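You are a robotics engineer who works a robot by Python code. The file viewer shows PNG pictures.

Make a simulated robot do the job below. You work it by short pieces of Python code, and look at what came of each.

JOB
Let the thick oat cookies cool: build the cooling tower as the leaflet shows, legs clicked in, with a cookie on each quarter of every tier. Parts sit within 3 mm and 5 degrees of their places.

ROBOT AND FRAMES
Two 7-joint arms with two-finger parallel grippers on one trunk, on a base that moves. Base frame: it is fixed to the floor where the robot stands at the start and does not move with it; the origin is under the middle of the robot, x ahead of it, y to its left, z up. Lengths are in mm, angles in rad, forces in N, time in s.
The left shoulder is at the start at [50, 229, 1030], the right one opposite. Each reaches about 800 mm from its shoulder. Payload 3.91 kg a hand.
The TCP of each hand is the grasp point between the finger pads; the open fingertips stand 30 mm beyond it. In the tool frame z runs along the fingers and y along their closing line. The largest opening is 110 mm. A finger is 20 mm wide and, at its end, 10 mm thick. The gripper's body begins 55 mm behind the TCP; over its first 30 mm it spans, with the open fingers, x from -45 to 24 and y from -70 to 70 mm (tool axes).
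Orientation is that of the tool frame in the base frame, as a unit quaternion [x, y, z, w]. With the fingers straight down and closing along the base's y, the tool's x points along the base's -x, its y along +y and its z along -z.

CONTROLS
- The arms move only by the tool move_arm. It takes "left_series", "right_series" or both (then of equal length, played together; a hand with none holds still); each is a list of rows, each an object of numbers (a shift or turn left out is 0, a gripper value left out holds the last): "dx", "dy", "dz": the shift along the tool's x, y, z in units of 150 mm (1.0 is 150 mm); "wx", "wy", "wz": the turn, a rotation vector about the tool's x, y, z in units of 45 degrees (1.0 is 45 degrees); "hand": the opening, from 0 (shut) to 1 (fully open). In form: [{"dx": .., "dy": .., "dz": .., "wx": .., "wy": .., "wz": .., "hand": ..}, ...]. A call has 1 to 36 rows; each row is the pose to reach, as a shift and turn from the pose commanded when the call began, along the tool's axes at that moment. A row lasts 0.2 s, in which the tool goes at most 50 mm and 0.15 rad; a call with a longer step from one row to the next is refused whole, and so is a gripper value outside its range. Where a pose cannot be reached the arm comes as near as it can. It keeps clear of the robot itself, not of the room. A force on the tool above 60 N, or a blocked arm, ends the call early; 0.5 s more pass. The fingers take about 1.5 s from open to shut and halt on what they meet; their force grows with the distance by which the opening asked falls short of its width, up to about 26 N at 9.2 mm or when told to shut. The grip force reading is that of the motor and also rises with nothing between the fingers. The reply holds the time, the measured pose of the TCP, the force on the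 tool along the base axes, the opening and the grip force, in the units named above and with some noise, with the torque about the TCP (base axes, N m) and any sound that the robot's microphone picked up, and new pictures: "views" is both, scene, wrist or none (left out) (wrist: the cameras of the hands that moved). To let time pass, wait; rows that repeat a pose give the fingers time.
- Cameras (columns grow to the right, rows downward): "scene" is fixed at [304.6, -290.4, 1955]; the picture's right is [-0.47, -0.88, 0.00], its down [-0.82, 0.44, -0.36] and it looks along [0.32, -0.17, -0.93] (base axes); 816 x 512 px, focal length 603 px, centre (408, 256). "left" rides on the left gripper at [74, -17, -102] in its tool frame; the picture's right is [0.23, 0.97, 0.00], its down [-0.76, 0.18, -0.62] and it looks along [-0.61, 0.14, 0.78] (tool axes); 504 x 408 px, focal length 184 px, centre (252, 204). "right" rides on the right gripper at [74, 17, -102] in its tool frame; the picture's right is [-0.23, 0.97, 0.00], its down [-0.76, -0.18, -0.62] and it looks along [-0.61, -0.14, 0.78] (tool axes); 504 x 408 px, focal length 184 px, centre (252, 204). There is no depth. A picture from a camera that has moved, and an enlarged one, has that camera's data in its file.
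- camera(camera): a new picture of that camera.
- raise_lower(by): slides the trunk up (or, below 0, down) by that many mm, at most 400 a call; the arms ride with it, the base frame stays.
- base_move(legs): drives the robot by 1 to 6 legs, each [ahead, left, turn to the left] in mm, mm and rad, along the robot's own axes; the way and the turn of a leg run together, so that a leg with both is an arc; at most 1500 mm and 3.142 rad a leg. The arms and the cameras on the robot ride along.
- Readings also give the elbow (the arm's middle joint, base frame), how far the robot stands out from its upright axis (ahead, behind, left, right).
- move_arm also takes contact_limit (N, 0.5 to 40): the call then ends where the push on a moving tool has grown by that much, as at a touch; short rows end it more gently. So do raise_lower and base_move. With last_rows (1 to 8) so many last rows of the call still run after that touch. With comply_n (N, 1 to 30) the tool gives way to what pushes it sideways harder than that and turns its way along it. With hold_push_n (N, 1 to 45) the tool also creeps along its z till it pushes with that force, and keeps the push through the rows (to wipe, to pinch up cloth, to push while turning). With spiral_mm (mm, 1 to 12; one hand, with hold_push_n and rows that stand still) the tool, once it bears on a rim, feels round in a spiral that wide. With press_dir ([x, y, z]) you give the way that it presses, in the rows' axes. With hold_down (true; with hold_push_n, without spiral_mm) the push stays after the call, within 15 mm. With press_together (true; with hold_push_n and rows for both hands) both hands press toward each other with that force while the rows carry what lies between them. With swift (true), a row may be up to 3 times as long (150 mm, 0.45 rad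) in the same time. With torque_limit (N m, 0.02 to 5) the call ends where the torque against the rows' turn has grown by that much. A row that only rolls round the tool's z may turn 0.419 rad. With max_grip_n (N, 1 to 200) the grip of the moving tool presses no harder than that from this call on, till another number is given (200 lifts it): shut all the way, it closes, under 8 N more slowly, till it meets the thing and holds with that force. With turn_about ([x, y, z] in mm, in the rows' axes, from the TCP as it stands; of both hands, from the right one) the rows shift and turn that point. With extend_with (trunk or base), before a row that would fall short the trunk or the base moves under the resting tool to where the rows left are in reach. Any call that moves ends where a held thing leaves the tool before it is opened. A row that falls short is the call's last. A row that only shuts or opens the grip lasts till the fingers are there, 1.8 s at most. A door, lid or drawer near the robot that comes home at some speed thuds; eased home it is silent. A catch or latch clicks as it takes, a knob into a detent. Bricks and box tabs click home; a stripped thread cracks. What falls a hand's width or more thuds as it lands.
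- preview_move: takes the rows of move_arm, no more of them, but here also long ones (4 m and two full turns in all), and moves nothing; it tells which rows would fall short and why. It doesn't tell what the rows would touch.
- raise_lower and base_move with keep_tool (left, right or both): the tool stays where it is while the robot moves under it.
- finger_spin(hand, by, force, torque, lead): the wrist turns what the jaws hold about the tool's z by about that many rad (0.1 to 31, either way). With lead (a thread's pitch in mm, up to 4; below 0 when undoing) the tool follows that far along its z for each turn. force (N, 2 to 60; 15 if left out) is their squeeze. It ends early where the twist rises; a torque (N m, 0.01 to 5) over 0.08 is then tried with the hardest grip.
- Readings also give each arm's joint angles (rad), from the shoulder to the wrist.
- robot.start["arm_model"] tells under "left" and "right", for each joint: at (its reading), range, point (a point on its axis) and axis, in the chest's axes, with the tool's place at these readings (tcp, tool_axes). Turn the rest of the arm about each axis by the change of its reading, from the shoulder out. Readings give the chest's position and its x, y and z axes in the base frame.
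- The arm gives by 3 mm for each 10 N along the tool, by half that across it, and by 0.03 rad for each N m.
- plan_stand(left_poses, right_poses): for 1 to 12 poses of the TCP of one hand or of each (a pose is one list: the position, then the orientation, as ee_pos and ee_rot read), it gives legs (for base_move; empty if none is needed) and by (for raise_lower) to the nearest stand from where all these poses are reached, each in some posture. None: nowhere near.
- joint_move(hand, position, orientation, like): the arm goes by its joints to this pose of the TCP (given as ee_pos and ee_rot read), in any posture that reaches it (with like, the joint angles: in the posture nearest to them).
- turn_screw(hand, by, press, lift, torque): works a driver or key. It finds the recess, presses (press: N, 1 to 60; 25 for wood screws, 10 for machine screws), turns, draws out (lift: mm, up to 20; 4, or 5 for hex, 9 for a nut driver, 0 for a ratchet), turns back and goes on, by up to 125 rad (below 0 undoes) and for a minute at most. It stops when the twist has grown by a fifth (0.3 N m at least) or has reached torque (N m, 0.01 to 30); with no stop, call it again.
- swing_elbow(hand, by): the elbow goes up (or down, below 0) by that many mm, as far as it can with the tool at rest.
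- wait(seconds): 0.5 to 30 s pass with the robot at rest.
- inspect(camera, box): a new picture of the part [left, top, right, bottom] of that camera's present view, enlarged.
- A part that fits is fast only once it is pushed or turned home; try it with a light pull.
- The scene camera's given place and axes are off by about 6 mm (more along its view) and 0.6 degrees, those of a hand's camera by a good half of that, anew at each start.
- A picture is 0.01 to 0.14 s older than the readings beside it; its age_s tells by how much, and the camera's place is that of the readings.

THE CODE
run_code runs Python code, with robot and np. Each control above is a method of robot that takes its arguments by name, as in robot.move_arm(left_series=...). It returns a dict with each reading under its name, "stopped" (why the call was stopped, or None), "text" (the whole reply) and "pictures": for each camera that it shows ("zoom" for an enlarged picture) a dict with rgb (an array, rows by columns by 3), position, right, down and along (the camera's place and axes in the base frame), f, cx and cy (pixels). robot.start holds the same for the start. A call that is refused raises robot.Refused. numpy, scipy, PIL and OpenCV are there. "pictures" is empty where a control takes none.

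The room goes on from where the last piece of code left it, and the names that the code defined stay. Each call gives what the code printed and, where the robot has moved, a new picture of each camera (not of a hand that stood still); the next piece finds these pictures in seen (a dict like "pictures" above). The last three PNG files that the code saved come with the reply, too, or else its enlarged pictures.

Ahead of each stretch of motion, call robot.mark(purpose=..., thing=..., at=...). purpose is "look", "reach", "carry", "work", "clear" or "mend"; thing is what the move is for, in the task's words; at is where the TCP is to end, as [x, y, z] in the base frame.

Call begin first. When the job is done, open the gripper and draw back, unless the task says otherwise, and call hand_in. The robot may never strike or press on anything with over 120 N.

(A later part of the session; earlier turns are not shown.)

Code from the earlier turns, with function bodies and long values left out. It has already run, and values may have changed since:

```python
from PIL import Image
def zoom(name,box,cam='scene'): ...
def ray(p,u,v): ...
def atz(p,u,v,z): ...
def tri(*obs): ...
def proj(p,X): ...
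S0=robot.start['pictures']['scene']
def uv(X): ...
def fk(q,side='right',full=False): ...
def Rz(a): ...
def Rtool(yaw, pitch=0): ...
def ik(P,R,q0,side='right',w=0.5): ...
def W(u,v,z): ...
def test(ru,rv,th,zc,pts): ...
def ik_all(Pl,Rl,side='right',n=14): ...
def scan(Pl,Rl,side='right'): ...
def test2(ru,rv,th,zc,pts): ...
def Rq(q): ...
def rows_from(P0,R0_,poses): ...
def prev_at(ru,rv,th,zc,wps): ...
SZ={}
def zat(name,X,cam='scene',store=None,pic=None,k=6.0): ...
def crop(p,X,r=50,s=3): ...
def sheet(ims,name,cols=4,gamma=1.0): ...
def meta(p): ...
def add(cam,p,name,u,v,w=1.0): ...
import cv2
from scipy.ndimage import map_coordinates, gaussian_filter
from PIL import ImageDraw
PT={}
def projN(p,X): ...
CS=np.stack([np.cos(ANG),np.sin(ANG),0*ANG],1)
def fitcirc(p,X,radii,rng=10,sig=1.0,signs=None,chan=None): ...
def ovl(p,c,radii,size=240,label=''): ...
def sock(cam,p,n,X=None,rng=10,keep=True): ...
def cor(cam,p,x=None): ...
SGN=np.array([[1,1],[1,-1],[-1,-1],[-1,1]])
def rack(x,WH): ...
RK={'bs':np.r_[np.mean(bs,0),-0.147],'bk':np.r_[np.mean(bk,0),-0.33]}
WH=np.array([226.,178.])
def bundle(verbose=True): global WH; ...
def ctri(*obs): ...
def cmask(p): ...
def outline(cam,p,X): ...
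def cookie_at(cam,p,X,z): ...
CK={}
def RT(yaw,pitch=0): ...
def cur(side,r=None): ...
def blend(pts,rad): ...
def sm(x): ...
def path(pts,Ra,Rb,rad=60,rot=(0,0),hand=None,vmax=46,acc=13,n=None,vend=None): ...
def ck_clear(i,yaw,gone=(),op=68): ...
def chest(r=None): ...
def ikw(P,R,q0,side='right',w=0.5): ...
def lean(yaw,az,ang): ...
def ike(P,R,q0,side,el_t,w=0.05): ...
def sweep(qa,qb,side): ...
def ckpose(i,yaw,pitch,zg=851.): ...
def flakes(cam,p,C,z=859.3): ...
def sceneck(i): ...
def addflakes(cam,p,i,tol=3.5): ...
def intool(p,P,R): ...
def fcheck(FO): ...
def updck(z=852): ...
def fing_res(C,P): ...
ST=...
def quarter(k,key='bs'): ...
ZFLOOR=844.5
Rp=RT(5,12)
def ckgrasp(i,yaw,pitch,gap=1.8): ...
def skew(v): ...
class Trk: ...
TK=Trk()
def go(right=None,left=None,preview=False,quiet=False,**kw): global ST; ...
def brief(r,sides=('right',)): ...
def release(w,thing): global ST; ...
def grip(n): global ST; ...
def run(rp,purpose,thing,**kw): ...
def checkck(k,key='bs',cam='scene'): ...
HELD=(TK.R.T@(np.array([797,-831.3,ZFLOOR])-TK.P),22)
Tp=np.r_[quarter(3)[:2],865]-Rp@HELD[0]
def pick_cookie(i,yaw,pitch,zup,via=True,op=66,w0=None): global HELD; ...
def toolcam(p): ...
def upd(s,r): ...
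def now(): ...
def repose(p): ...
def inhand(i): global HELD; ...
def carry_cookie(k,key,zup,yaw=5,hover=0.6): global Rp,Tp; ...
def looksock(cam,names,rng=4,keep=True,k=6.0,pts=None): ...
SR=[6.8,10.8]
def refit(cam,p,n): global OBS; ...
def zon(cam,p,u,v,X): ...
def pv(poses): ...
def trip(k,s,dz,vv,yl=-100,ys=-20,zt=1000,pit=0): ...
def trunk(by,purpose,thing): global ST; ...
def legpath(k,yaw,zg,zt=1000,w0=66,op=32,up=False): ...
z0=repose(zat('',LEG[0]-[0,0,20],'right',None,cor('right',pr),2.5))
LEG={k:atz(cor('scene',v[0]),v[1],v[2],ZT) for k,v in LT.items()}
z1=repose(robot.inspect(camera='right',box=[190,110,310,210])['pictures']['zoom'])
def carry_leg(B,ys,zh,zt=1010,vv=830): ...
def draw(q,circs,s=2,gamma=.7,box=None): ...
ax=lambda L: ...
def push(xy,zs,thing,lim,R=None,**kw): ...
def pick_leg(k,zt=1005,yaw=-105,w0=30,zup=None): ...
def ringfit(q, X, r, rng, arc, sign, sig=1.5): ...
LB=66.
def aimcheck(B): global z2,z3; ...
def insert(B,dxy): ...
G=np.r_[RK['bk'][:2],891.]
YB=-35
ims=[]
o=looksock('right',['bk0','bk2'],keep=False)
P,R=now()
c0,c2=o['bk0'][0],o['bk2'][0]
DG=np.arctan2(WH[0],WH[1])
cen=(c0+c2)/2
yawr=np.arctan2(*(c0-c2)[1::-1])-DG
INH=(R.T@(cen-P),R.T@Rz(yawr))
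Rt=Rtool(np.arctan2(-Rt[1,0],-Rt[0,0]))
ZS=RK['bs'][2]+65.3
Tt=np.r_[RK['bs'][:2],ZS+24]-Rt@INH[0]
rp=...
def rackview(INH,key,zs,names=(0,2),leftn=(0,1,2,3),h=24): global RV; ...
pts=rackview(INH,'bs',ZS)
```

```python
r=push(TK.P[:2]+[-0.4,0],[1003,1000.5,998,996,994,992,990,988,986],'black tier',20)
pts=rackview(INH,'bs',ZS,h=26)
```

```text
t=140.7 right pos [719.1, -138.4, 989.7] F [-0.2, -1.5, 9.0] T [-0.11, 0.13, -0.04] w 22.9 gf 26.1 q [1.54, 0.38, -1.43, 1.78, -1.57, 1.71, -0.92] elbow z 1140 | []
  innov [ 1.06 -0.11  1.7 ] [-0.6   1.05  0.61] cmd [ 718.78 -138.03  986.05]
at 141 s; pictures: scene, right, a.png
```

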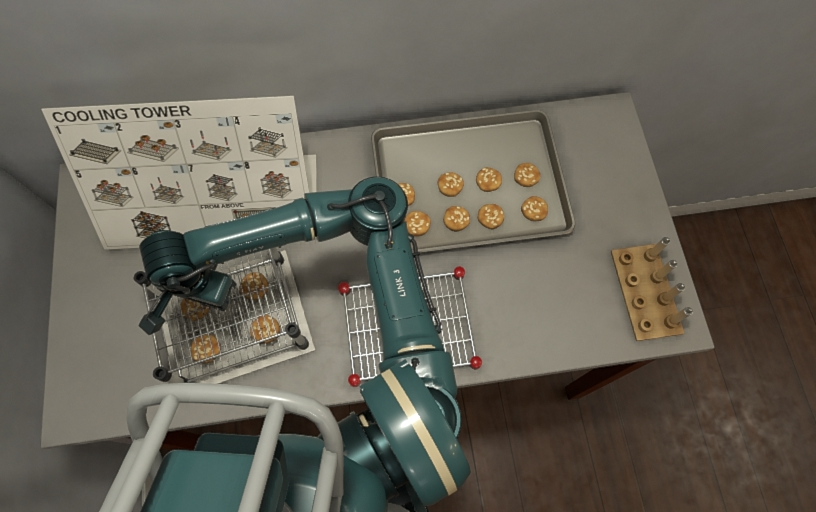

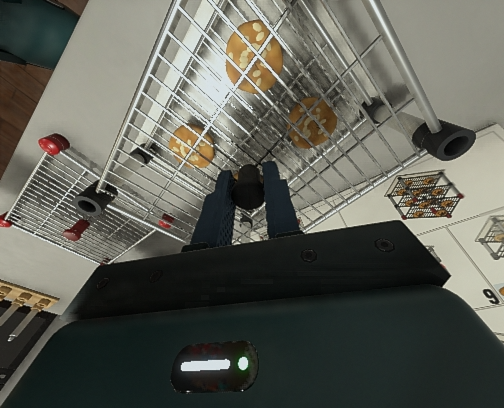

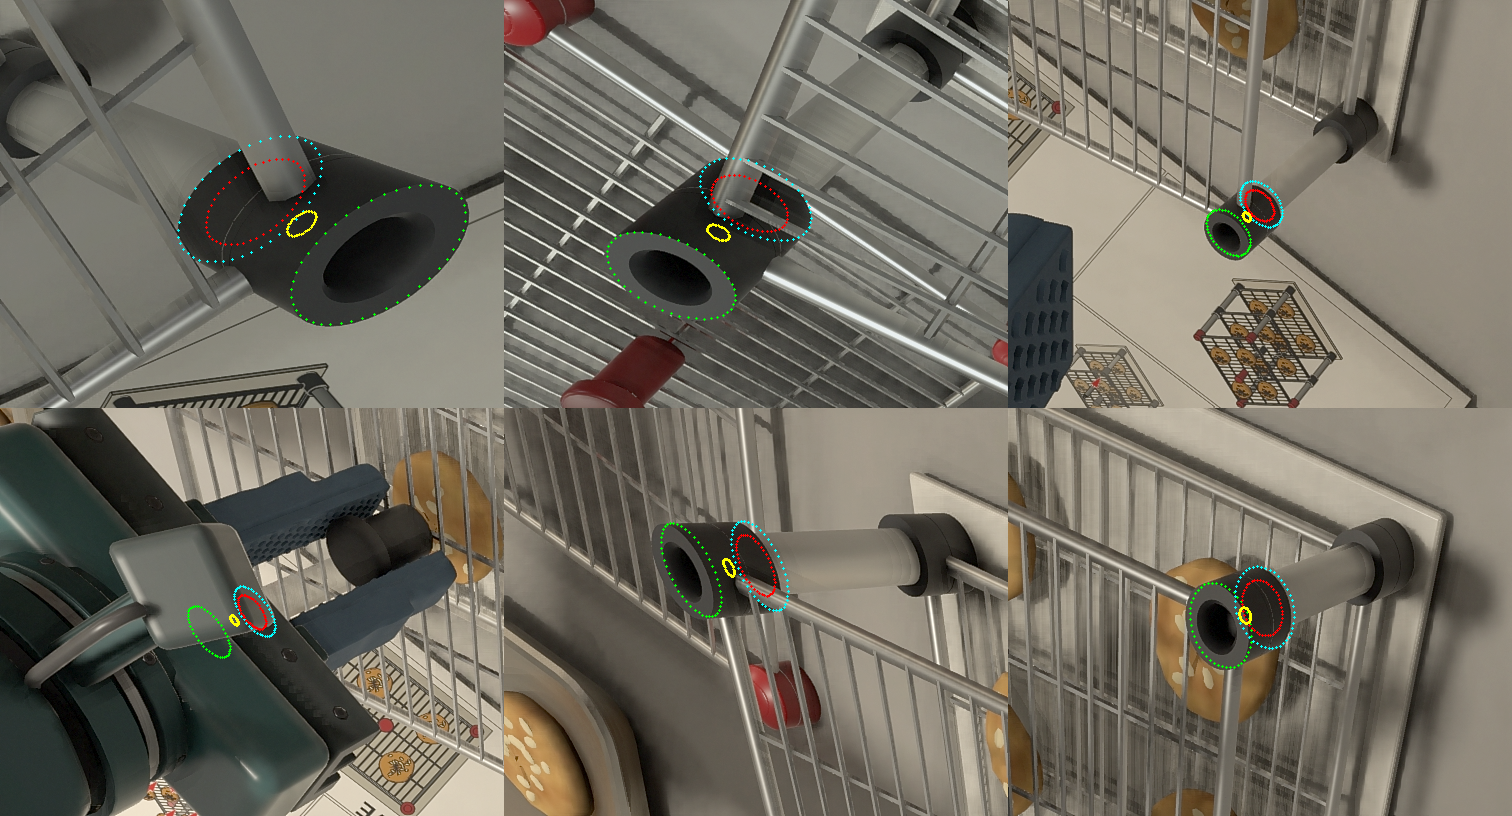

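```python
def zfit(q,X,r,zr,arc=np.pi,far=False,sig=1.2):
    g=gaussian_filter(np.log(np.asarray(q['rgb'],float).mean(2)+8),sig); X=np.array(X,float)
    a0=np.arctan2(*(q['position']-X)[1::-1])+(np.pi if far else 0); A=a0+np.linspace(-arc,arc,70); C=np.stack([np.cos(A),np.sin(A),0*A],1); out=[]
    for dz in zr:
        c=X+[0,0,dz]; a=projN(q,c+r*C); n=projN(q,c+(r+.2)*C)-a; n/=np.linalg.norm(n,axis=1)[:,None]
        v=map_coordinates(g,(a+n-.5)[:,::-1].T,order=1,mode='nearest')-map_coordinates(g,(a-n-.5)[:,::-1].T,order=1,mode='nearest')
        out.append(np.mean(np.sqrt(np.abs(v)+1e-4)))
    k=np.argmax(out); return round(float(zr[k]),2),round(float(out[k]),2)
for i in(0,2):
    q=RV['right',i]; c,px,s=fitcirc(q,pts[i],SR,3,signs=[1,0],sig=1.5); print('height',zfit(q,c,10.75,np.arange(-29,-22,.1),1.3))
for i in(0,2,3):
    q=RV['left',i]; B=PT['bs%d'%i]; c0,_=ringfit(q,B,10.75,2,1.2,0); print('left',i,c0-B,zfit(q,c0,6.8,np.arange(87,96,.1)),zfit(q,c0,10.75,np.arange(87,96,.1),1.5,True))
for i in(2,3):
    B=PT['bs%d'%i]; q=cor('scene',zat('',B+[0,0,80],'scene',None,cor('scene',S0))); print('scene',i,zfit(q,B,6.8,np.arange(87,96,.1)),zfit(q,B,10.75,np.arange(87,96,.1),1.5,True))
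# leg body length from the legs still in the holder and the first hover picture
q=cor('scene',SZ['lgB']); print('shoulder below tip',zfit(q,LEG[7],7.3,np.arange(-13,-7,.1)),zfit(cor('right',z0),LEG[0],7.3,np.arange(-13,-7,.1)))
q=cor('right',z1); print('cup top below tip',zfit(q,LEG[0],7.3,np.arange(-82,-70,.1),1.2), 'shoulder',zfit(q,LEG[0],7.3,np.arange(-13,-7,.1),1.2))
```

```text
height (-26.3, 0.57)
height (-26.1, 0.64)
left 0 [0.02 0.43 0.  ] (92.8, 0.7) (92.9, 0.78)
left 2 [ 0.88 -1.14  0.  ] (92.2, 0.63) (92.3, 0.36)
left 3 [-0.48  0.15  0.  ] (92.9, 0.65) (93.0, 0.43)
scene 2 (93.9, 0.7) (94.8, 0.5)
scene 3 (93.3, 0.55) (94.0, 0.66)
shoulder below tip (-9.6, 0.4) (-9.8, 0.55)
cup top below tip (-78.4, 0.37) shoulder (-10.8, 0.59)
at 141 s; pictures: 389_zoom.png, 390_zoom.png
```

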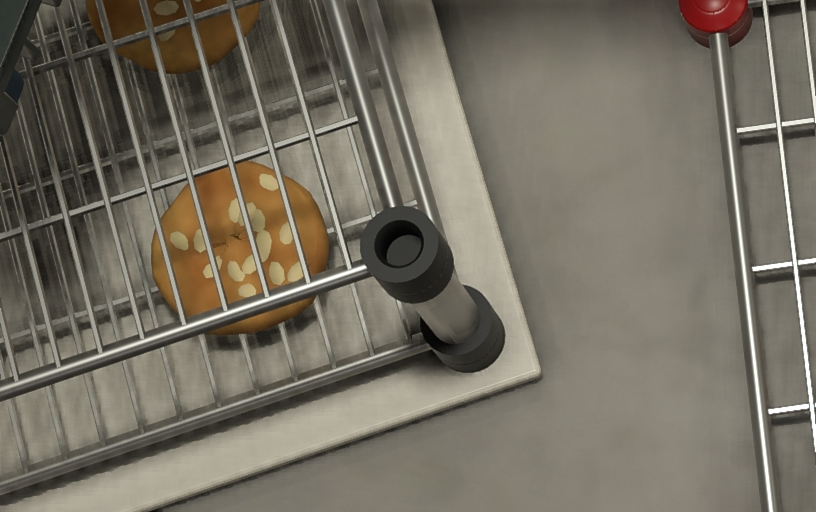

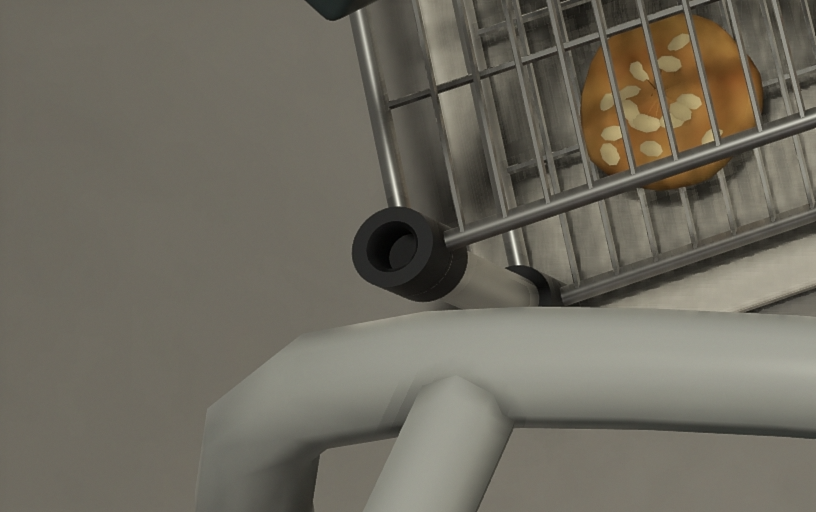

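```python
r=push(TK.P[:2],[984,982,980,978.5],'black tier',24)
for i in(2,3):
    B=PT['bs%d'%i]; q=cor('scene',zat('',B+[0,0,80],'scene',None,cor('scene',S0))); print('scene',i,zfit(q,B,6.8,np.arange(87,96,.1)),zfit(q,B,10.75,np.arange(87,96,.1),1.5,True))
```

```text
t=141.7 right pos [719.0, -138.4, 989.5] F [1.4, -1.6, 21.9] T [-0.04, -0.02, 0.01] w 22.8 gf 25.8 q [1.54, 0.38, -1.43, 1.79, -1.58, 1.7, -0.92] elbow z 1139 | []
  innov [ 1.06 -0.11  1.7 ] [-0.6   1.05  0.61] cmd [ 718.78 -138.03  978.5 ]
scene 2 (93.9, 0.7) (94.8, 0.5)
scene 3 (93.3, 0.55) (94.0, 0.66)
at 142 s; pictures: scene, 392_zoom.png, 393_zoom.png
```

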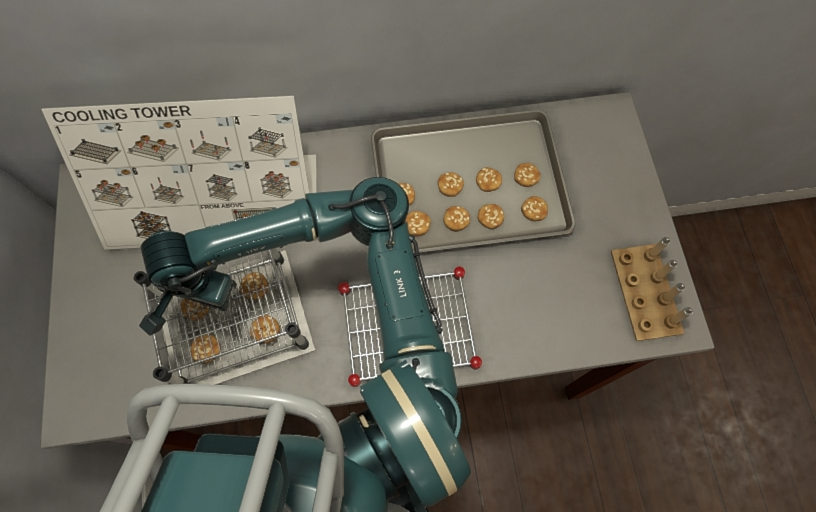

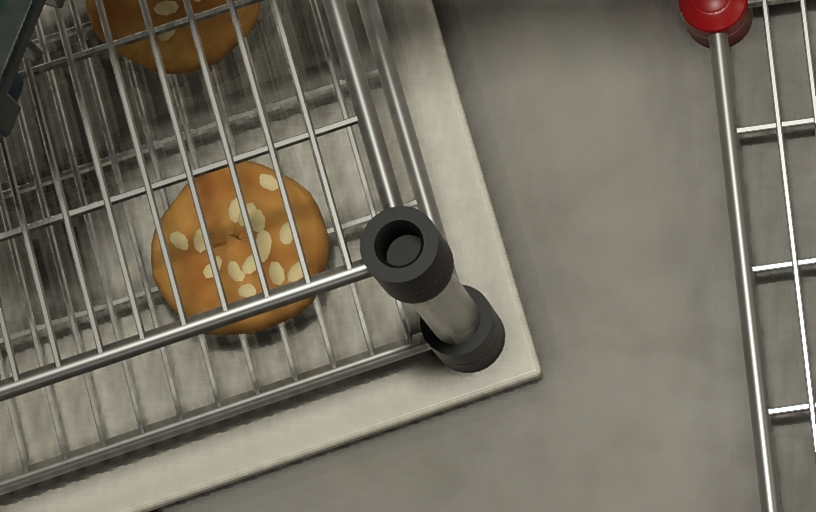

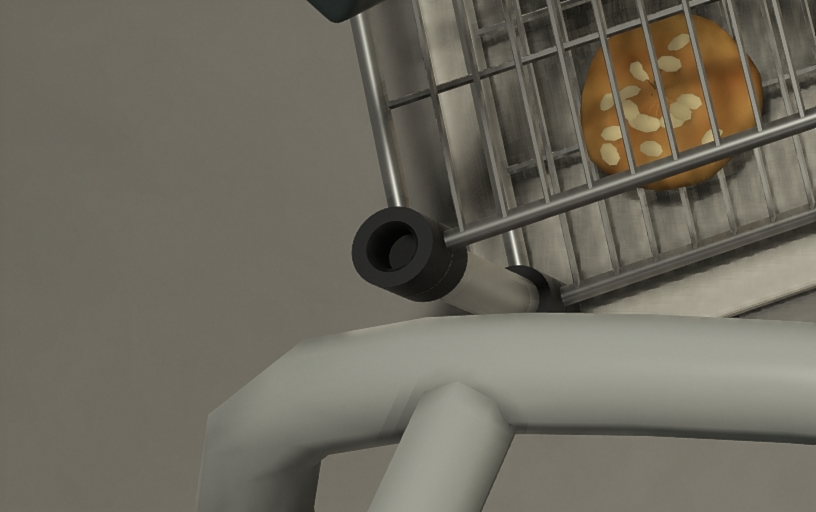

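```python
def unload_release(z,w,thing):
    robot.mark(purpose='clear',thing=thing,at=[float(TK.P[0]),float(TK.P[1]),z])
    P=np.r_[TK.P[:2],z]; return go([(P,TK.R,None),(P,TK.R,w/110)])
unload_release(990,42,'black tier')
RK2={'t2':np.r_[RK['bs'][:2],965.7,RK['bs'][3]]}
def rk(key): return RK[key] if key in RK else RK2[key]
def quarter(k,key='bs'):
    x=rk(key); return x[:3]+Rz(x[3])@np.array([SGN[k][0]*44.,SGN[k][1]*56.,0])
ZF=np.mean([v[2] for k,v in PT.items() if k.startswith('fl')]); updck(ZF-10.3); print(ZF)
def pick_cookie(i,yaw,pitch,zup,op=66,w0=None):
    global HELD
    G,R=ckgrasp(i,yaw,pitch); P0,R0_=TK.P,TK.R
    pts=[P0,np.r_[P0[:2],zup],W(-170,830,zup-5),np.r_[G[:2],955],G]
    rp=path(pts,R0_,R,rad=[(25,60),130,(70,42)],rot=(40,45),vend=(12,9),hand=None if w0 is None else (w0,op,60,100))
    r=run(rp,'reach','cookie'); print('aim',G)
    if r['stopped'] or abs(r['right_wrist_force'][2])>6: raise RuntimeError('touch')
    r=grip(7); P,R=now(); o=R.T@(np.r_[CK[i][:2],ZFLOOR]-P); o[1]=0; HELD=(o,pitch)
    if not 49<r['right_width']<58: raise RuntimeError('grip')
    inhand(i)
def carry_cookie(k,key,zup,yaw=0,hover=0.8):
    global Tp,Rp
    off,pitch=HELD; Rp=RT(yaw,pitch); zw=rk(key)[2]-9.4
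    Tp=np.r_[quarter(k,key)[:2],zw]-Rp@off; P0,R0_=TK.P,TK.R
    pts=[P0,np.r_[P0[:2],960],W(-170,830,zup-5),np.r_[Tp[:2],zup],Tp+[0,0,hover]]
    rp=path(pts,R0_,Rp,rad=((45,70),130,(60,25)),rot=(40,30),vend=(8,6))
    r=run(rp,'carry','cookie'); print('aim',Tp+[0,0,hover]); return r
pick_cookie(7,-45,6,1045,w0=42)
ims=[]; T2={'t2%d'%i:X for i,X in enumerate(rack(RK2['t2'],WH))}; o=looksock('scene',list(T2),keep=False,pts=T2,rng=3)
```

```text
t=142.6 right pos [719.4, -139.9, 990.2] F [-0.1, -0.4, 0.1] T [-0.03, 0.01, -0.03] w 41.9 gf 0.0 q [1.54, 0.38, -1.43, 1.78, -1.57, 1.7, -0.92] elbow z 1139 | []
  innov [ 0.86 -1.59  0.12] [2.01 3.08 1.03] cmd [ 719.01 -138.41  990.04]
859.9962348796652
t=147.5 right pos [719.6, -787.9, 876.6] F [1.2, 0.3, 0.1] T [0.02, -0.02, 0.0] w 66.2 gf 0.0 q [1.3, 1.41, -1.54, 1.02, -1.56, 1.27, -2.35] elbow z 1132 | []
  innov [-0.82  0.66  0.2 ] [-2.96 -0.78 -0.34] cmd [ 720.82 -788.95  877.36]
aim [ 721.08 -789.07  877.22]
t=148.6 right pos [719.5, -788.0, 876.6] F [-1.0, -0.3, -0.1] T [-0.01, 0.01, -0.01] w 53.3 gf 6.1 q [1.3, 1.41, -1.54, 1.02, -1.56, 1.27, -2.35] elbow z 1132 | ['right_mean force: [-0.1, -0.08, -0.02]']
in hand: camera [ 0.36  0.46 33.04] dia 56.5 scene [ 0.63  0.   33.01]
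scene t20 diff [0.88 0.42 0.  ] score 1.00
scene t21 diff [0.78 0.24 0.  ] score 0.93
scene t22 diff [0.7  0.22 0.  ] score 1.06
scene t23 diff [0.75 0.37 0.  ] score 1.03
at 149 s; pictures: scene, right, 404_zoom.png, 405_zoom.png, 406_zoom.png
```

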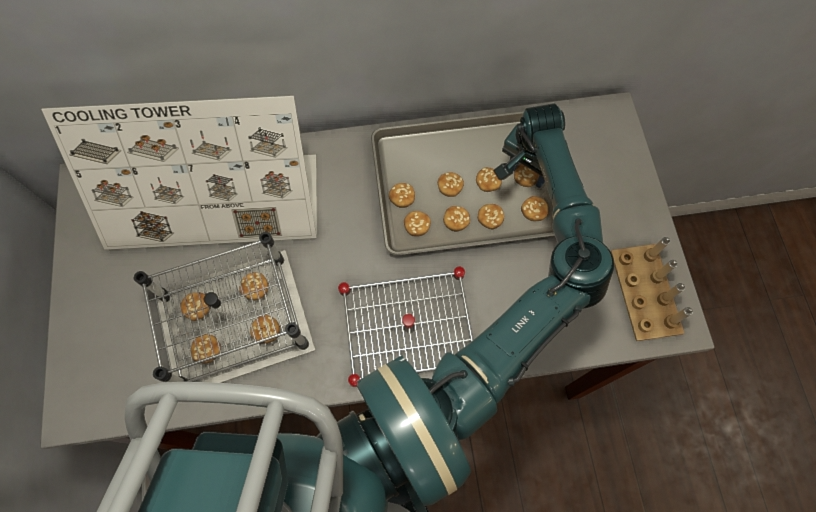

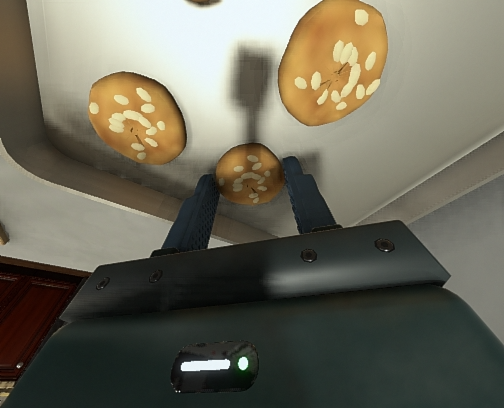

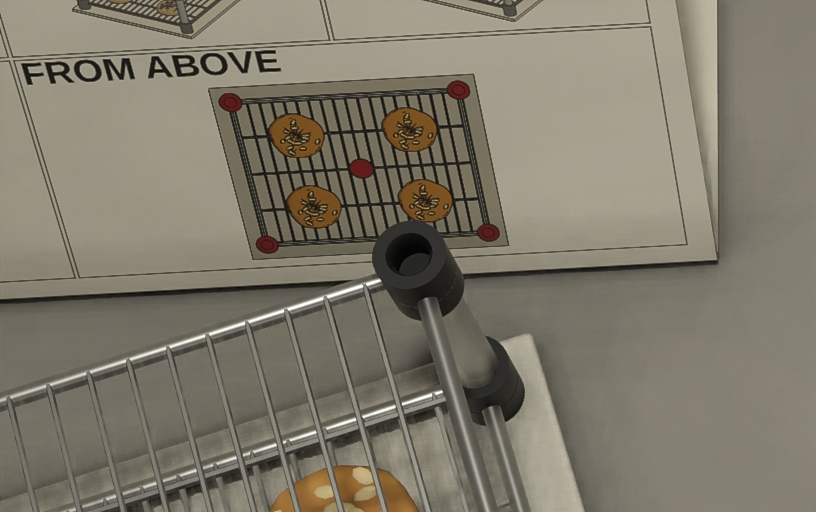

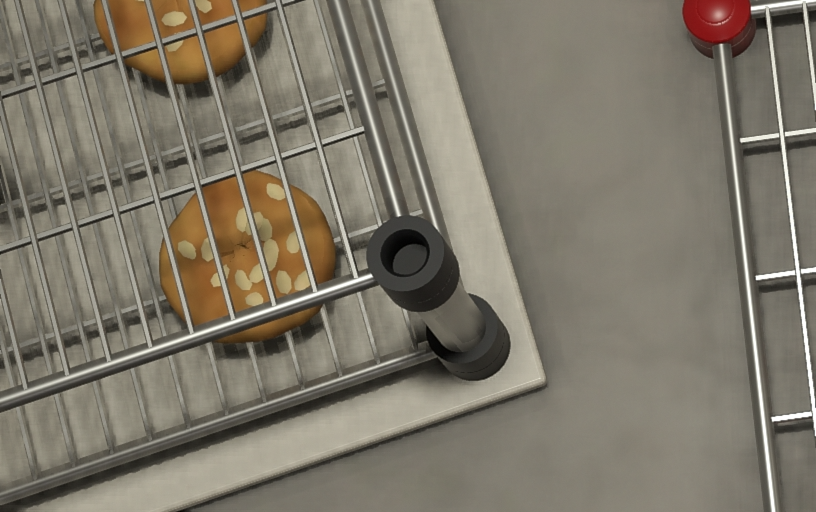

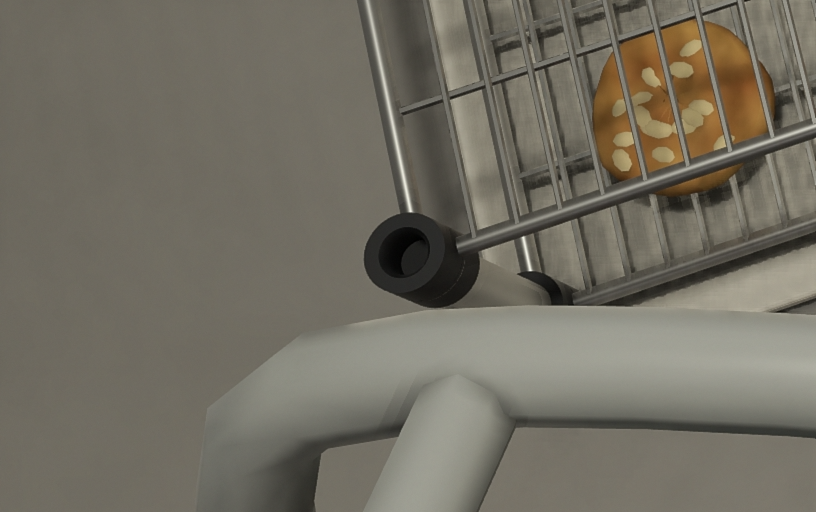

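```python
RK2['t2'][:3]+=[0.3,0.1,0.8]
r=carry_cookie(0,'t2',1045,yaw=5)
ims=[]; T2={'t2%d'%i:X for i,X in enumerate(rack(RK2['t2'],WH))}; o=looksock('right',['t20','t21'],keep=False,pts=T2,rng=4)
sheet(ims,'a.png',gamma=.7)
```

```text
t=153.7 right pos [768.5, -88.6, 990.3] F [-0.5, -0.2, 0.2] T [0.0, 0.0, 0.01] w 53.3 gf 6.2 q [1.61, 0.19, -1.52, 1.52, -1.64, 1.64, -1.51] elbow z 1158 | []
  innov [0.33 0.32 0.36] [-2.26  2.09  0.26] cmd [768.25 -88.43 990.84]
aim [768.17 -88.5  990.8 ]
right t20 diff [-0.73  0.02  0.  ] score 0.61
right t21 diff [-0.3   1.35  0.  ] score 1.03
at 154 s; pictures: scene, right, a.png
```

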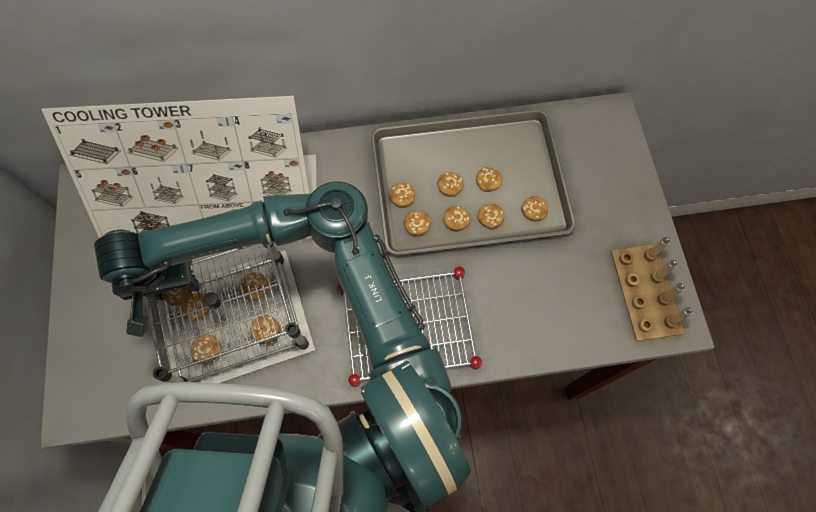

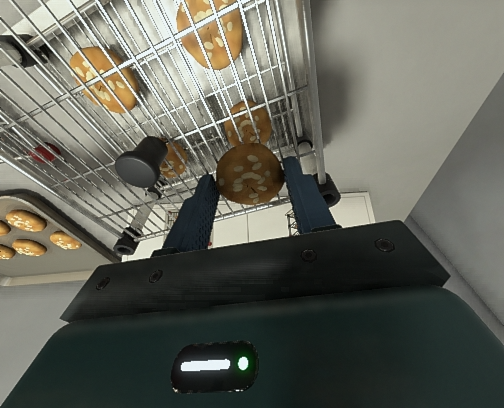

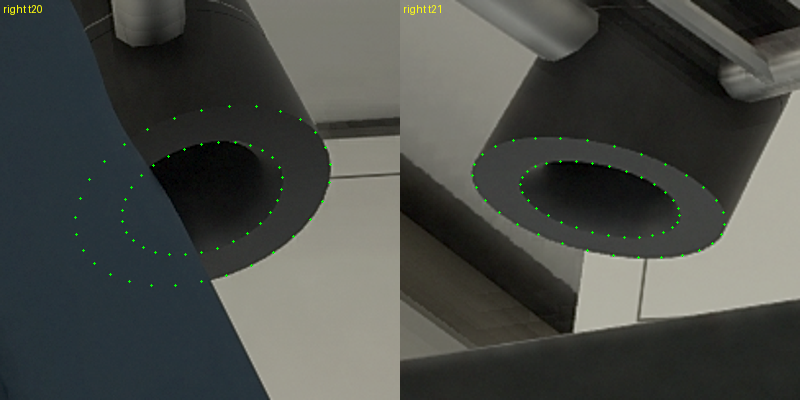

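```python
RK2['t2'][2]-=0.5
def checkck2(k,key,cam='scene'):
    X=quarter(k,key)+[0,0,-4]; p0=cor('scene',S0) if cam=='scene' else cor(cam,robot.camera(camera=cam)['pictures'][cam]); q=cor(cam,zat('',X,cam,None,p0))
    a=np.log(np.asarray(q['rgb'],float)+8); g=[gaussian_filter(a[...,c],1.0) for c in range(3)]; rr=np.arange(23,32,.2); c=X.copy()
    for it in range(2):
        E=[]
        for d in CS:
            px=projN(q,c+rr[:,None]*d)-.5; v=np.array([map_coordinates(x,px[:,::-1].T,order=1,mode='nearest') for x in g]); E.append(np.linalg.norm(np.gradient(v,axis=1),axis=0))
        E=np.sqrt(np.array(E)); E=np.vstack([E,E,E]); D=E[0].copy(); bp=[]
        for e in E[1:]:
            M=D[None,:]-0.012*(np.arange(len(rr))[:,None]-np.arange(len(rr))[None,:])**2; bp.append(M.argmax(1)); D=M.max(1)+e
        j=[D.argmax()]
        for b in bp[::-1]: j.append(b[j[-1]])
        rad=rr[np.array(j[::-1])[90:180]]; Pn=c+rad[:,None]*CS; M=cv2.moments(Pn[:,:2].astype(np.float32)); c=np.r_[M['m10']/M['m00'],M['m01']/M['m00'],X[2]]
    print('cookie',key,k,'off by',(c-X)[:2],'dia %.1f'%(2*rad.mean()))
    im=Image.fromarray(q['rgb']); d=ImageDraw.Draw(im)
    for p in projN(q,Pn): d.ellipse([p[0]-1,p[1]-1,p[0]+1,p[1]+1],fill='lime')
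    cc=proj(q,X); return im.crop((int(cc[0])-150,int(cc[1])-150,int(cc[0])+150,int(cc[1])+150))
release(66,'cookie')
pick_cookie(6,-40,0,1045)
checkck2(0,'t2').save('a.png')
r=carry_cookie(3,'t2',1045,yaw=0,hover=0.5)
```

```text
t=159.2 right pos [749.4, -715.1, 877.6] F [0.0, 0.3, -0.2] T [0.01, 0.04, -0.01] w 66.3 gf 0.1 q [1.25, 1.34, -1.44, 1.12, -1.56, 1.38, -2.29] elbow z 1122 | []
  innov [-0.23  1.67  0.89] [ 4.65 -0.22  5.92] cmd [ 749.83 -715.59  876.42]
aim [ 749.76 -715.96  876.3 ]
t=160.5 right pos [749.2, -715.2, 877.5] F [0.1, -1.1, -0.1] T [-0.02, 0.02, 0.01] w 52.5 gf 7.5 q [1.25, 1.34, -1.43, 1.12, -1.56, 1.38, -2.28] elbow z 1122 | ['right_mean force: [-0.25, 0.19, 0.13]']
in hand: camera [-0.63 -0.13 32.3 ] dia 55.6 scene [-0.99  0.   32.3 ]
cookie t2 0 off by [0.58 1.09] dia 55.3
t=165.4 right pos [684.5, -75.3, 989.5] F [-0.6, 0.2, 5.6] T [-0.04, 0.01, -0.02] w 52.4 gf 7.2 q [1.58, 0.2, -1.49, 1.75, -1.55, 1.64, -1.2] elbow z 1155 | []
  innov [ 1.43  0.33 -0.66] [3.98 1.44 0.65] cmd [683.77 -75.3  989.31]
aim [683.41 -75.36 989.4 ]
at 165 s; pictures: scene, right, a.png
```

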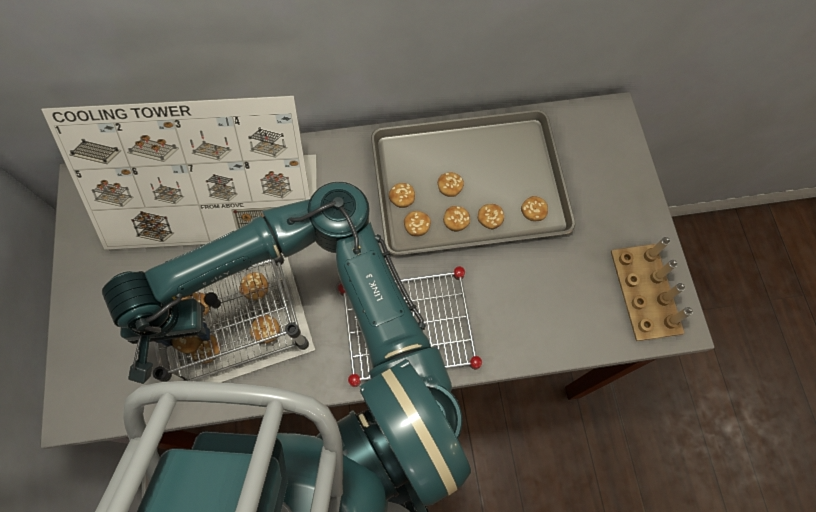

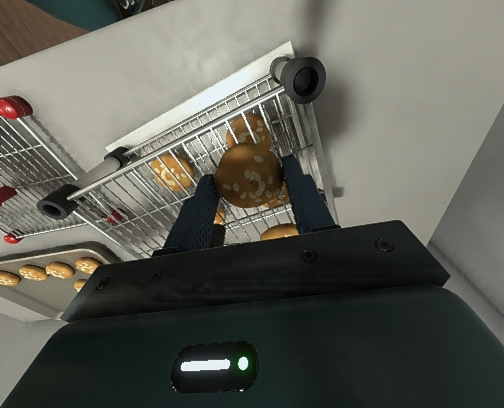

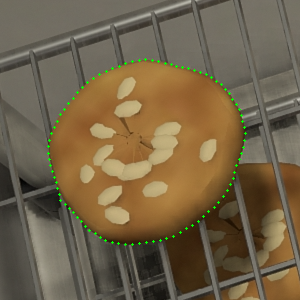

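```python
ims=[]; T2={'t2%d'%i:X for i,X in enumerate(rack(RK2['t2'],WH))}; o=looksock('right',['t22','t23'],keep=False,pts=T2,rng=4,k=4.5)
release(66,'cookie')
pick_cookie(5,-35,0,1045)
checkck2(3,'t2').save('a.png')
r=carry_cookie(1,'t2',1045,yaw=0,hover=1.7)
```

```text
right t22 diff [ 0.16 -0.76  0.  ] score 1.02
right t23 diff [-0.18  0.03  0.  ] score 0.79
t=171.1 right pos [777.8, -639.6, 876.9] F [0.3, -0.1, -1.0] T [0.02, 0.0, -0.02] w 66.5 gf 0.0 q [1.22, 1.27, -1.4, 1.28, -1.62, 1.39, -2.14] elbow z 1122 | []
  innov [0.52 0.8  1.2 ] [-3.35 -1.72 -0.97] cmd [ 777.68 -640.64  876.65]
aim [ 777.55 -640.77  876.3 ]
t=172.4 right pos [777.9, -639.5, 876.6] F [0.9, -0.2, 0.2] T [-0.04, -0.01, -0.02] w 52.6 gf 6.6 q [1.22, 1.27, -1.4, 1.28, -1.62, 1.38, -2.14] elbow z 1122 | ['right_mean force: [-0.06, 0.08, 0.2]']
in hand: camera [-0.16 -0.7  32.57] dia 55.9 scene [-0.13  0.   32.57]
cookie t2 3 off by [1.24 0.96] dia 55.0
t=176.3 right pos [753.5, -198.1, 989.7] F [0.0, 0.4, 0.7] T [0.03, -0.01, 0.0] w 52.6 gf 6.9 q [1.5, 0.54, -1.42, 1.77, -1.61, 1.69, -1.52] elbow z 1146 | []
  innov [-1.05  0.56 -0.57] [ 2.67 -0.11 -3.58] cmd [ 754.44 -198.76  990.77]
aim [ 754.63 -198.86  990.87]
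at 176 s; pictures: scene, right, a.png
```

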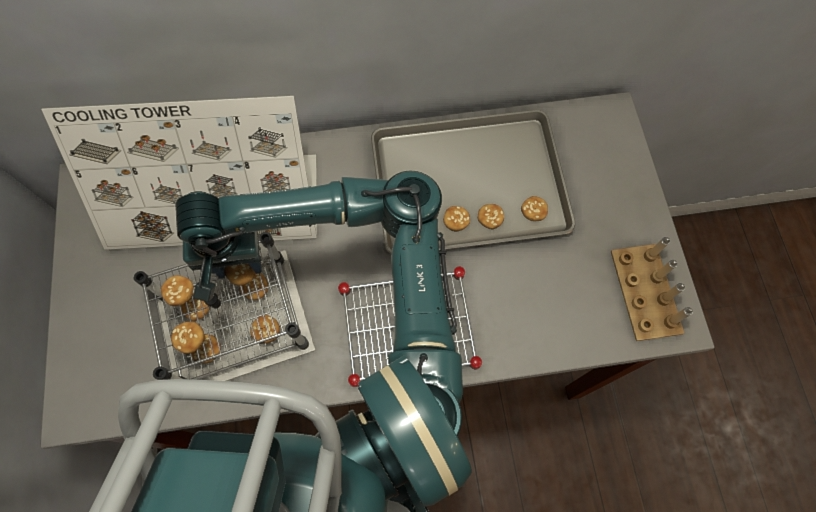

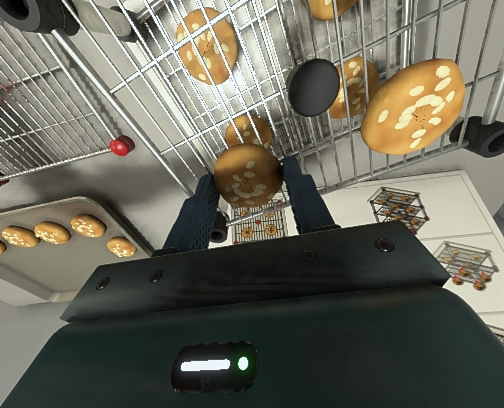

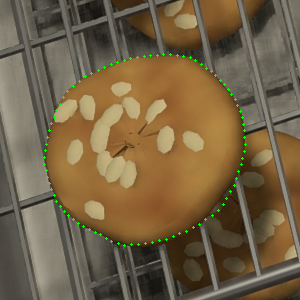

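```python
print(ST['chest position'])
release(66,'cookie')
pick_cookie(11,-45,0,1045)
checkck2(1,'t2').save('a.png')
r=carry_cookie(2,'t2',1045,yaw=0,hover=1.7); print(ST['chest position'])
```

```text
[303.1, -122.2, 1161.9]
t=181.5 right pos [647.3, -764.9, 878.1] F [-0.8, -0.3, -0.9] T [0.05, 0.0, 0.02] w 66.5 gf 0.0 q [1.14, 1.63, -1.48, 1.29, -1.45, 1.24, -2.32] elbow z 1158 | []
  innov [-0.78 -0.99  1.45] [-1.39 -5.05  0.05] cmd [ 648.62 -764.27  876.69]
aim [ 648.79 -764.06  876.3 ]
t=183.0 right pos [647.3, -765.0, 878.0] F [-0.1, -0.1, -0.1] T [0.01, 0.02, 0.02] w 52.1 gf 6.6 q [1.14, 1.63, -1.48, 1.29, -1.45, 1.24, -2.32] elbow z 1158 | ['right_mean force: [-0.11, -0.28, -0.21]']
in hand: camera [ 0.45  0.29 32.72] dia 56.1 scene [ 0.4   0.   32.72]
cookie t2 1 off by [-0.39  1.05] dia 55.0
t=187.5 right pos [666.7, -188.0, 991.3] F [0.6, -0.9, -0.2] T [-0.02, -0.02, -0.01] w 52.3 gf 6.6 q [1.5, 0.57, -1.44, 2.08, -1.58, 1.68, -1.24] elbow z 1146 | []
  innov [-1.26 -0.07  0.32] [ 1.37 -1.95 -3.11] cmd [ 667.55 -186.95  991.11]
aim [ 667.8  -186.94  991.02]
[303.3, -122.4, 1162.3]
at 188 s; pictures: scene, right, a.png
```

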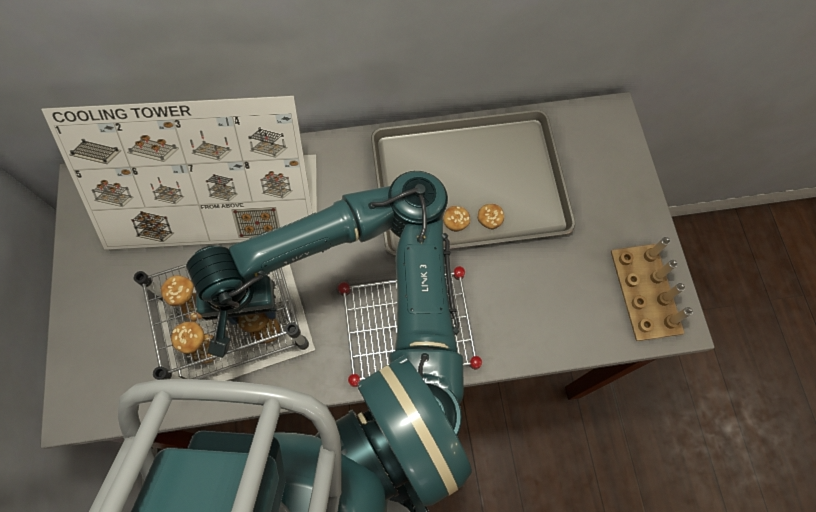

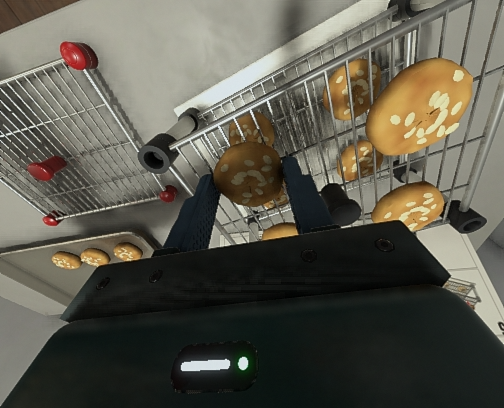

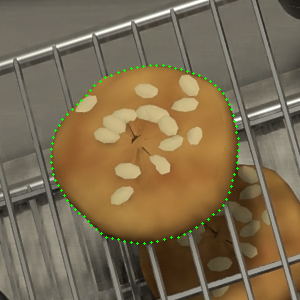

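```python
ims=[]; o=looksock('right',['t22','t20'],keep=False,pts=T2,rng=4,k=4.5)
def trip2(k,s,dz,ys=-20):
    X=LEG[k];B=T2['t2%d'%s];D=np.array([0,0,dz])
    L=[(TK.P+[0,0,55],TK.R),(W(-130,830,1045),RT(-35)),(W(-450,800,1025),RT(-75)),(X+[0,0,60],RT(-105)),(X+[0,0,-10],RT(-105)),(X+[0,0,70],RT(-105)),(W(-450,800,1030),RT(-85)),(W(-130,830,1095),RT(-50)),(B+[0,0,130],RT(ys)),(B+[0,0,62],RT(ys)),(B+[0,0,130],RT(ys)),(W(-130,830,1095),RT(-50)),(W(-450,800,1040),RT(-75)),(X+[0,0,60],RT(-105))]
    return [(p-D,R,None) for p,R in L]
for dz in(0,30,60,90): print(dz,[pv(trip2(k,s,dz)) for k,s in((1,0),(3,3),(5,1),(7,2))])
```

```text
right t22 diff [ 0.7  -0.16  0.  ] score 0.92
right t20 diff [1.8  1.43 0.  ] score 0.88
0 ['ok', 'ok', 'ok', 'ok']
30 ['ok', 'ok', 'ok', 'ok']
60 ['ok', 'ok', 'ok', 'ok']
90 ['ok', 'ok', 'ok', 'ok']
at 188 s; pictures: scene, 452_zoom.png, 453_zoom.png
```

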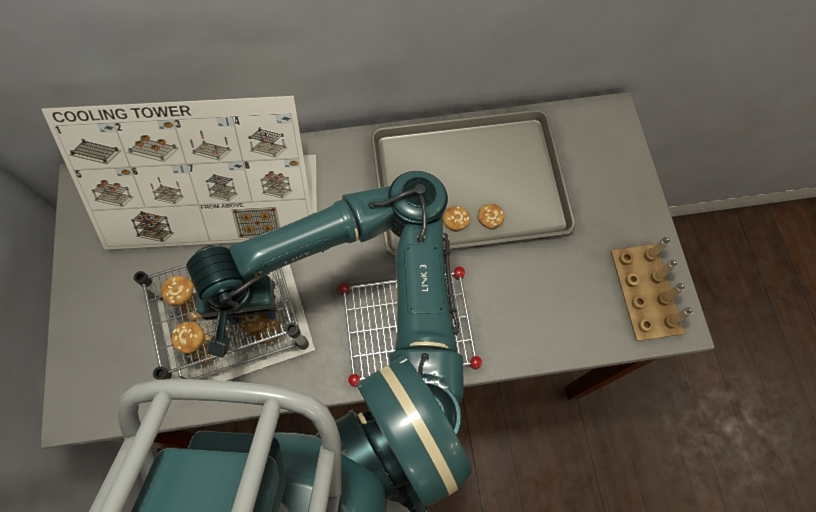

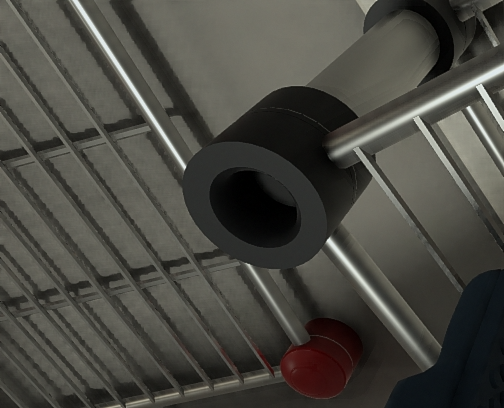

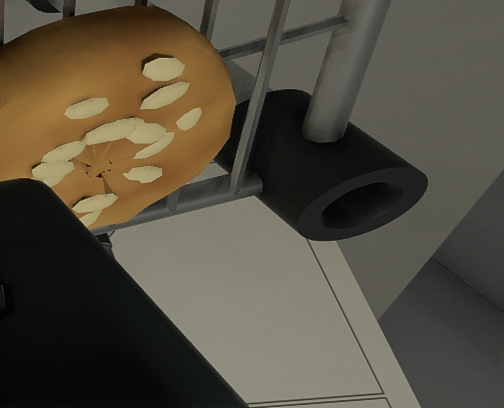

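```python
RK2['t2'][2]=966.6; T2={'t2%d'%i:X for i,X in enumerate(rack(RK2['t2'],WH))}
for k in(1,3,5,7):
    q=cor('scene',zat('',LEG[k],'scene',None,cor('scene',S0))); c,px,s=fitcirc(q,LEG[k]-[0,0,10.3],[7.3],2); print(k,(c-LEG[k])[:2])
def carry_leg(B,ys,zh,zt=1010,vv=830):
    P0=TK.P; zz=max(zt,zh+40)
    pts=[P0,np.r_[P0[:2],zt],W(-450,800,zt+20),W(-130,vv,zz),np.r_[B[:2],zz],np.r_[B[:2],zh]]
    return path(pts,TK.R,RT(ys),rad=[(45,60),150,160,(70,30)],rot=(60,30),vend=(12,9))
release(66,'cookie')
pick_leg(1,w0=66,zup=1045)
checkck2(2,'t2').save('b.png')
r=run(carry_leg(T2['t20'],-20,1053.5),'carry','leg')
dxy=aimcheck(T2['t20']); print(ST['chest position'])
```

```text
1 [ 0.74 -0.4 ]
3 [ 0.73 -0.47]
5 [ 0.58 -0.52]
7 [ 0.67 -0.31]
t=193.9 right pos [456.5, -909.7, 927.6] F [0.6, 0.7, -0.6] T [0.03, -0.04, -0.01] w 30.4 gf 0.1 q [1.52, 1.87, -1.74, 0.87, -1.42, 1.42, -1.93] elbow z 1157 | []
  innov [ 0.48 -0.13 -0.21] [ 2.32  0.5  -2.09] cmd [ 456.27 -909.04  927.65]
aim [ 456.18 -909.02  927.77]
t=194.7 right pos [456.6, -909.7, 927.5] F [0.5, 0.1, -0.5] T [0.01, -0.04, 0.06] w 14.0 gf 26.1 q [1.52, 1.87, -1.74, 0.87, -1.42, 1.42, -1.93] elbow z 1157 | ['right_mean force: [-0.15, 0.0, -0.08]']
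leg tip in tool [ -0.09  -0.29 -10.16]
cookie t2 2 off by [-1.13  0.69] dia 54.5
t=200.8 right pos [822.2, -40.4, 1052.5] F [-0.2, 0.0, -0.3] T [-0.05, -0.02, -0.03] w 14.0 gf 26.4 q [1.71, -0.06, -1.51, 0.97, -1.48, 1.69, -1.36] elbow z 1205 | []
  innov [-0.88 -0.74  0.35] [ 0.86  1.01 -0.32] cmd [ 822.88  -40.03 1053.64]
socket-model [-0.13 -0.38] leg-axis [ 0.43 -0.32] in tool [-0.54  0.03 66.  ] socket-leg [0.02 0.35] 0.54 0.61
[303.3, -122.6, 1162.4]
at 201 s; pictures: scene, right, b.png, a.png
```

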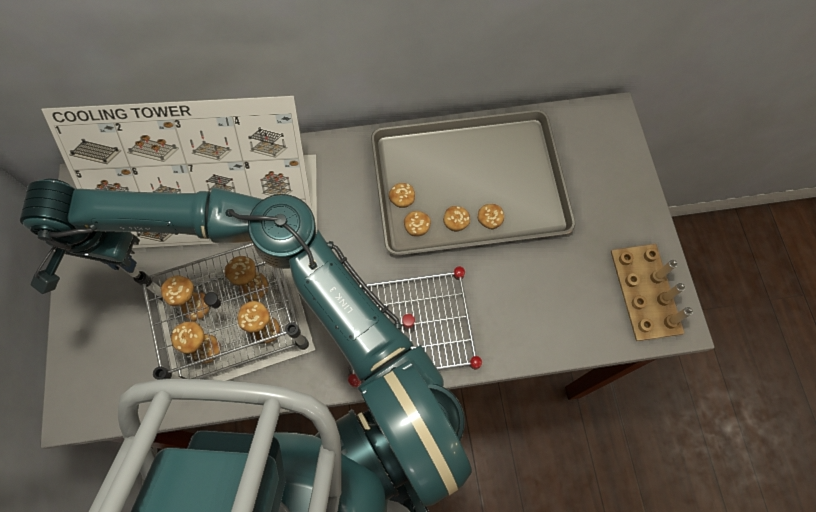

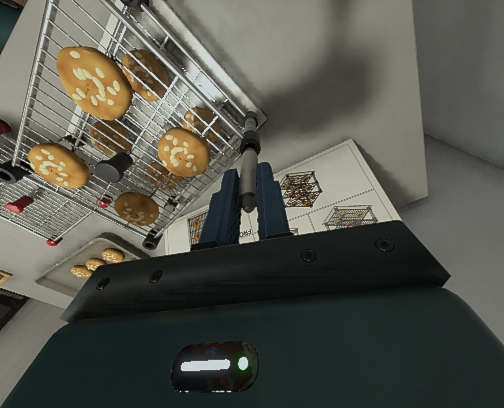

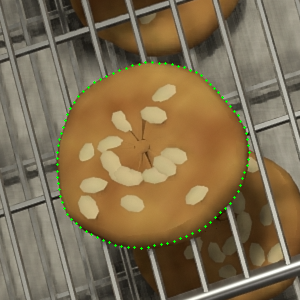

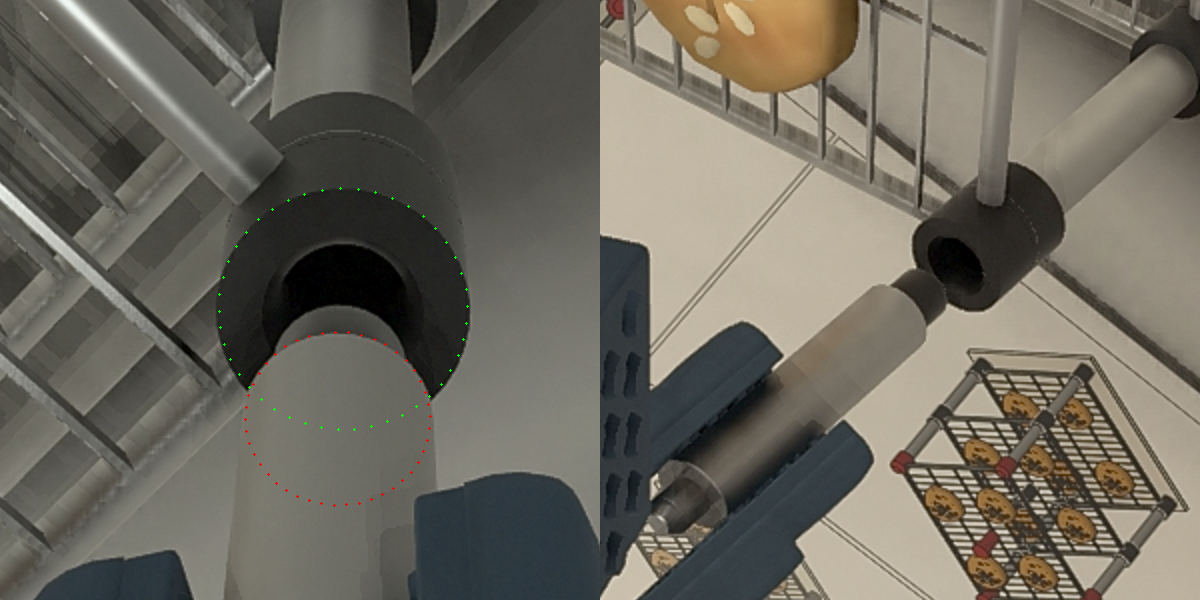

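```python
def insert(B,dxy):
    z=B[2]+LB
    r=push(TK.P[:2]+dxy,[z+d for d in(17,14,11,8,5.5,3,1,-1,-2.7,-4)],'leg',22)
    ok='snap' in r['text']; print('snap' if ok else 'NO SNAP', 'z over seat %.1f'%(r['right_ee_pos'][2]-z))
    if not ok: raise RuntimeError('no snap')
insert(T2['t20'],dxy*0.6)
release(30,'leg')
pick_leg(3,zup=1095)
r=run(carry_leg(T2['t23'],-10,1053.5),'carry','leg')
dxy=aimcheck(T2['t23']); print(ST['chest position'])
```

```text
t=202.9 right pos [823.9, -40.9, 1031.5] F [-0.1, -1.2, 4.7] T [-0.05, 0.02, 0.02] w 14.0 gf 26.6 q [1.67, -0.06, -1.53, 0.99, -1.5, 1.65, -1.35] elbow z 1193 | ['heard: snap']
  innov [ 0.46 -0.5   1.52] [-0.46 -0.68 -0.81] cmd [ 823.02  -39.94 1028.98]
snap z over seat -1.1
t=210.4 right pos [413.2, -893.7, 926.8] F [-1.4, 0.7, 0.6] T [-0.01, -0.01, 0.0] w 30.1 gf 0.0 q [1.68, 2.04, -1.76, 1.04, -1.57, 1.47, -1.92] elbow z 1144 | []
  innov [ 0.19  0.33 -1.14] [ 0.84 -1.85  0.36] cmd [ 413.81 -893.9   927.33]
aim [ 413.75 -893.98  927.77]
t=211.1 right pos [413.1, -893.8, 926.7] F [0.0, 0.1, 0.0] T [0.0, 0.0, 0.01] w 13.9 gf 25.9 q [1.68, 2.04, -1.76, 1.04, -1.57, 1.47, -1.92] elbow z 1144 | ['right_mean force: [0.04, 0.11, 0.0]']
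leg tip in tool [ -0.23   0.02 -10.79]
t=217.4 right pos [648.3, -14.2, 1051.5] F [-0.1, 0.0, -0.1] T [-0.01, 0.0, -0.02] w 13.9 gf 25.0 q [1.72, -0.01, -1.46, 1.63, -1.41, 1.67, -0.91] elbow z 1210 | []
  innov [-0.35  0.2  -1.37] [-0.27  2.8  -6.47] cmd [ 648.86  -13.68 1053.12]
socket-model [0.08 0.22] leg-axis [ 0.06 -0.23] in tool [-0.17 -0.17 66.  ] socket-leg [0.27 0.34] 0.62 0.69
[304.0, -122.3, 1161.3]
at 217 s; pictures: scene, right, a.png
```

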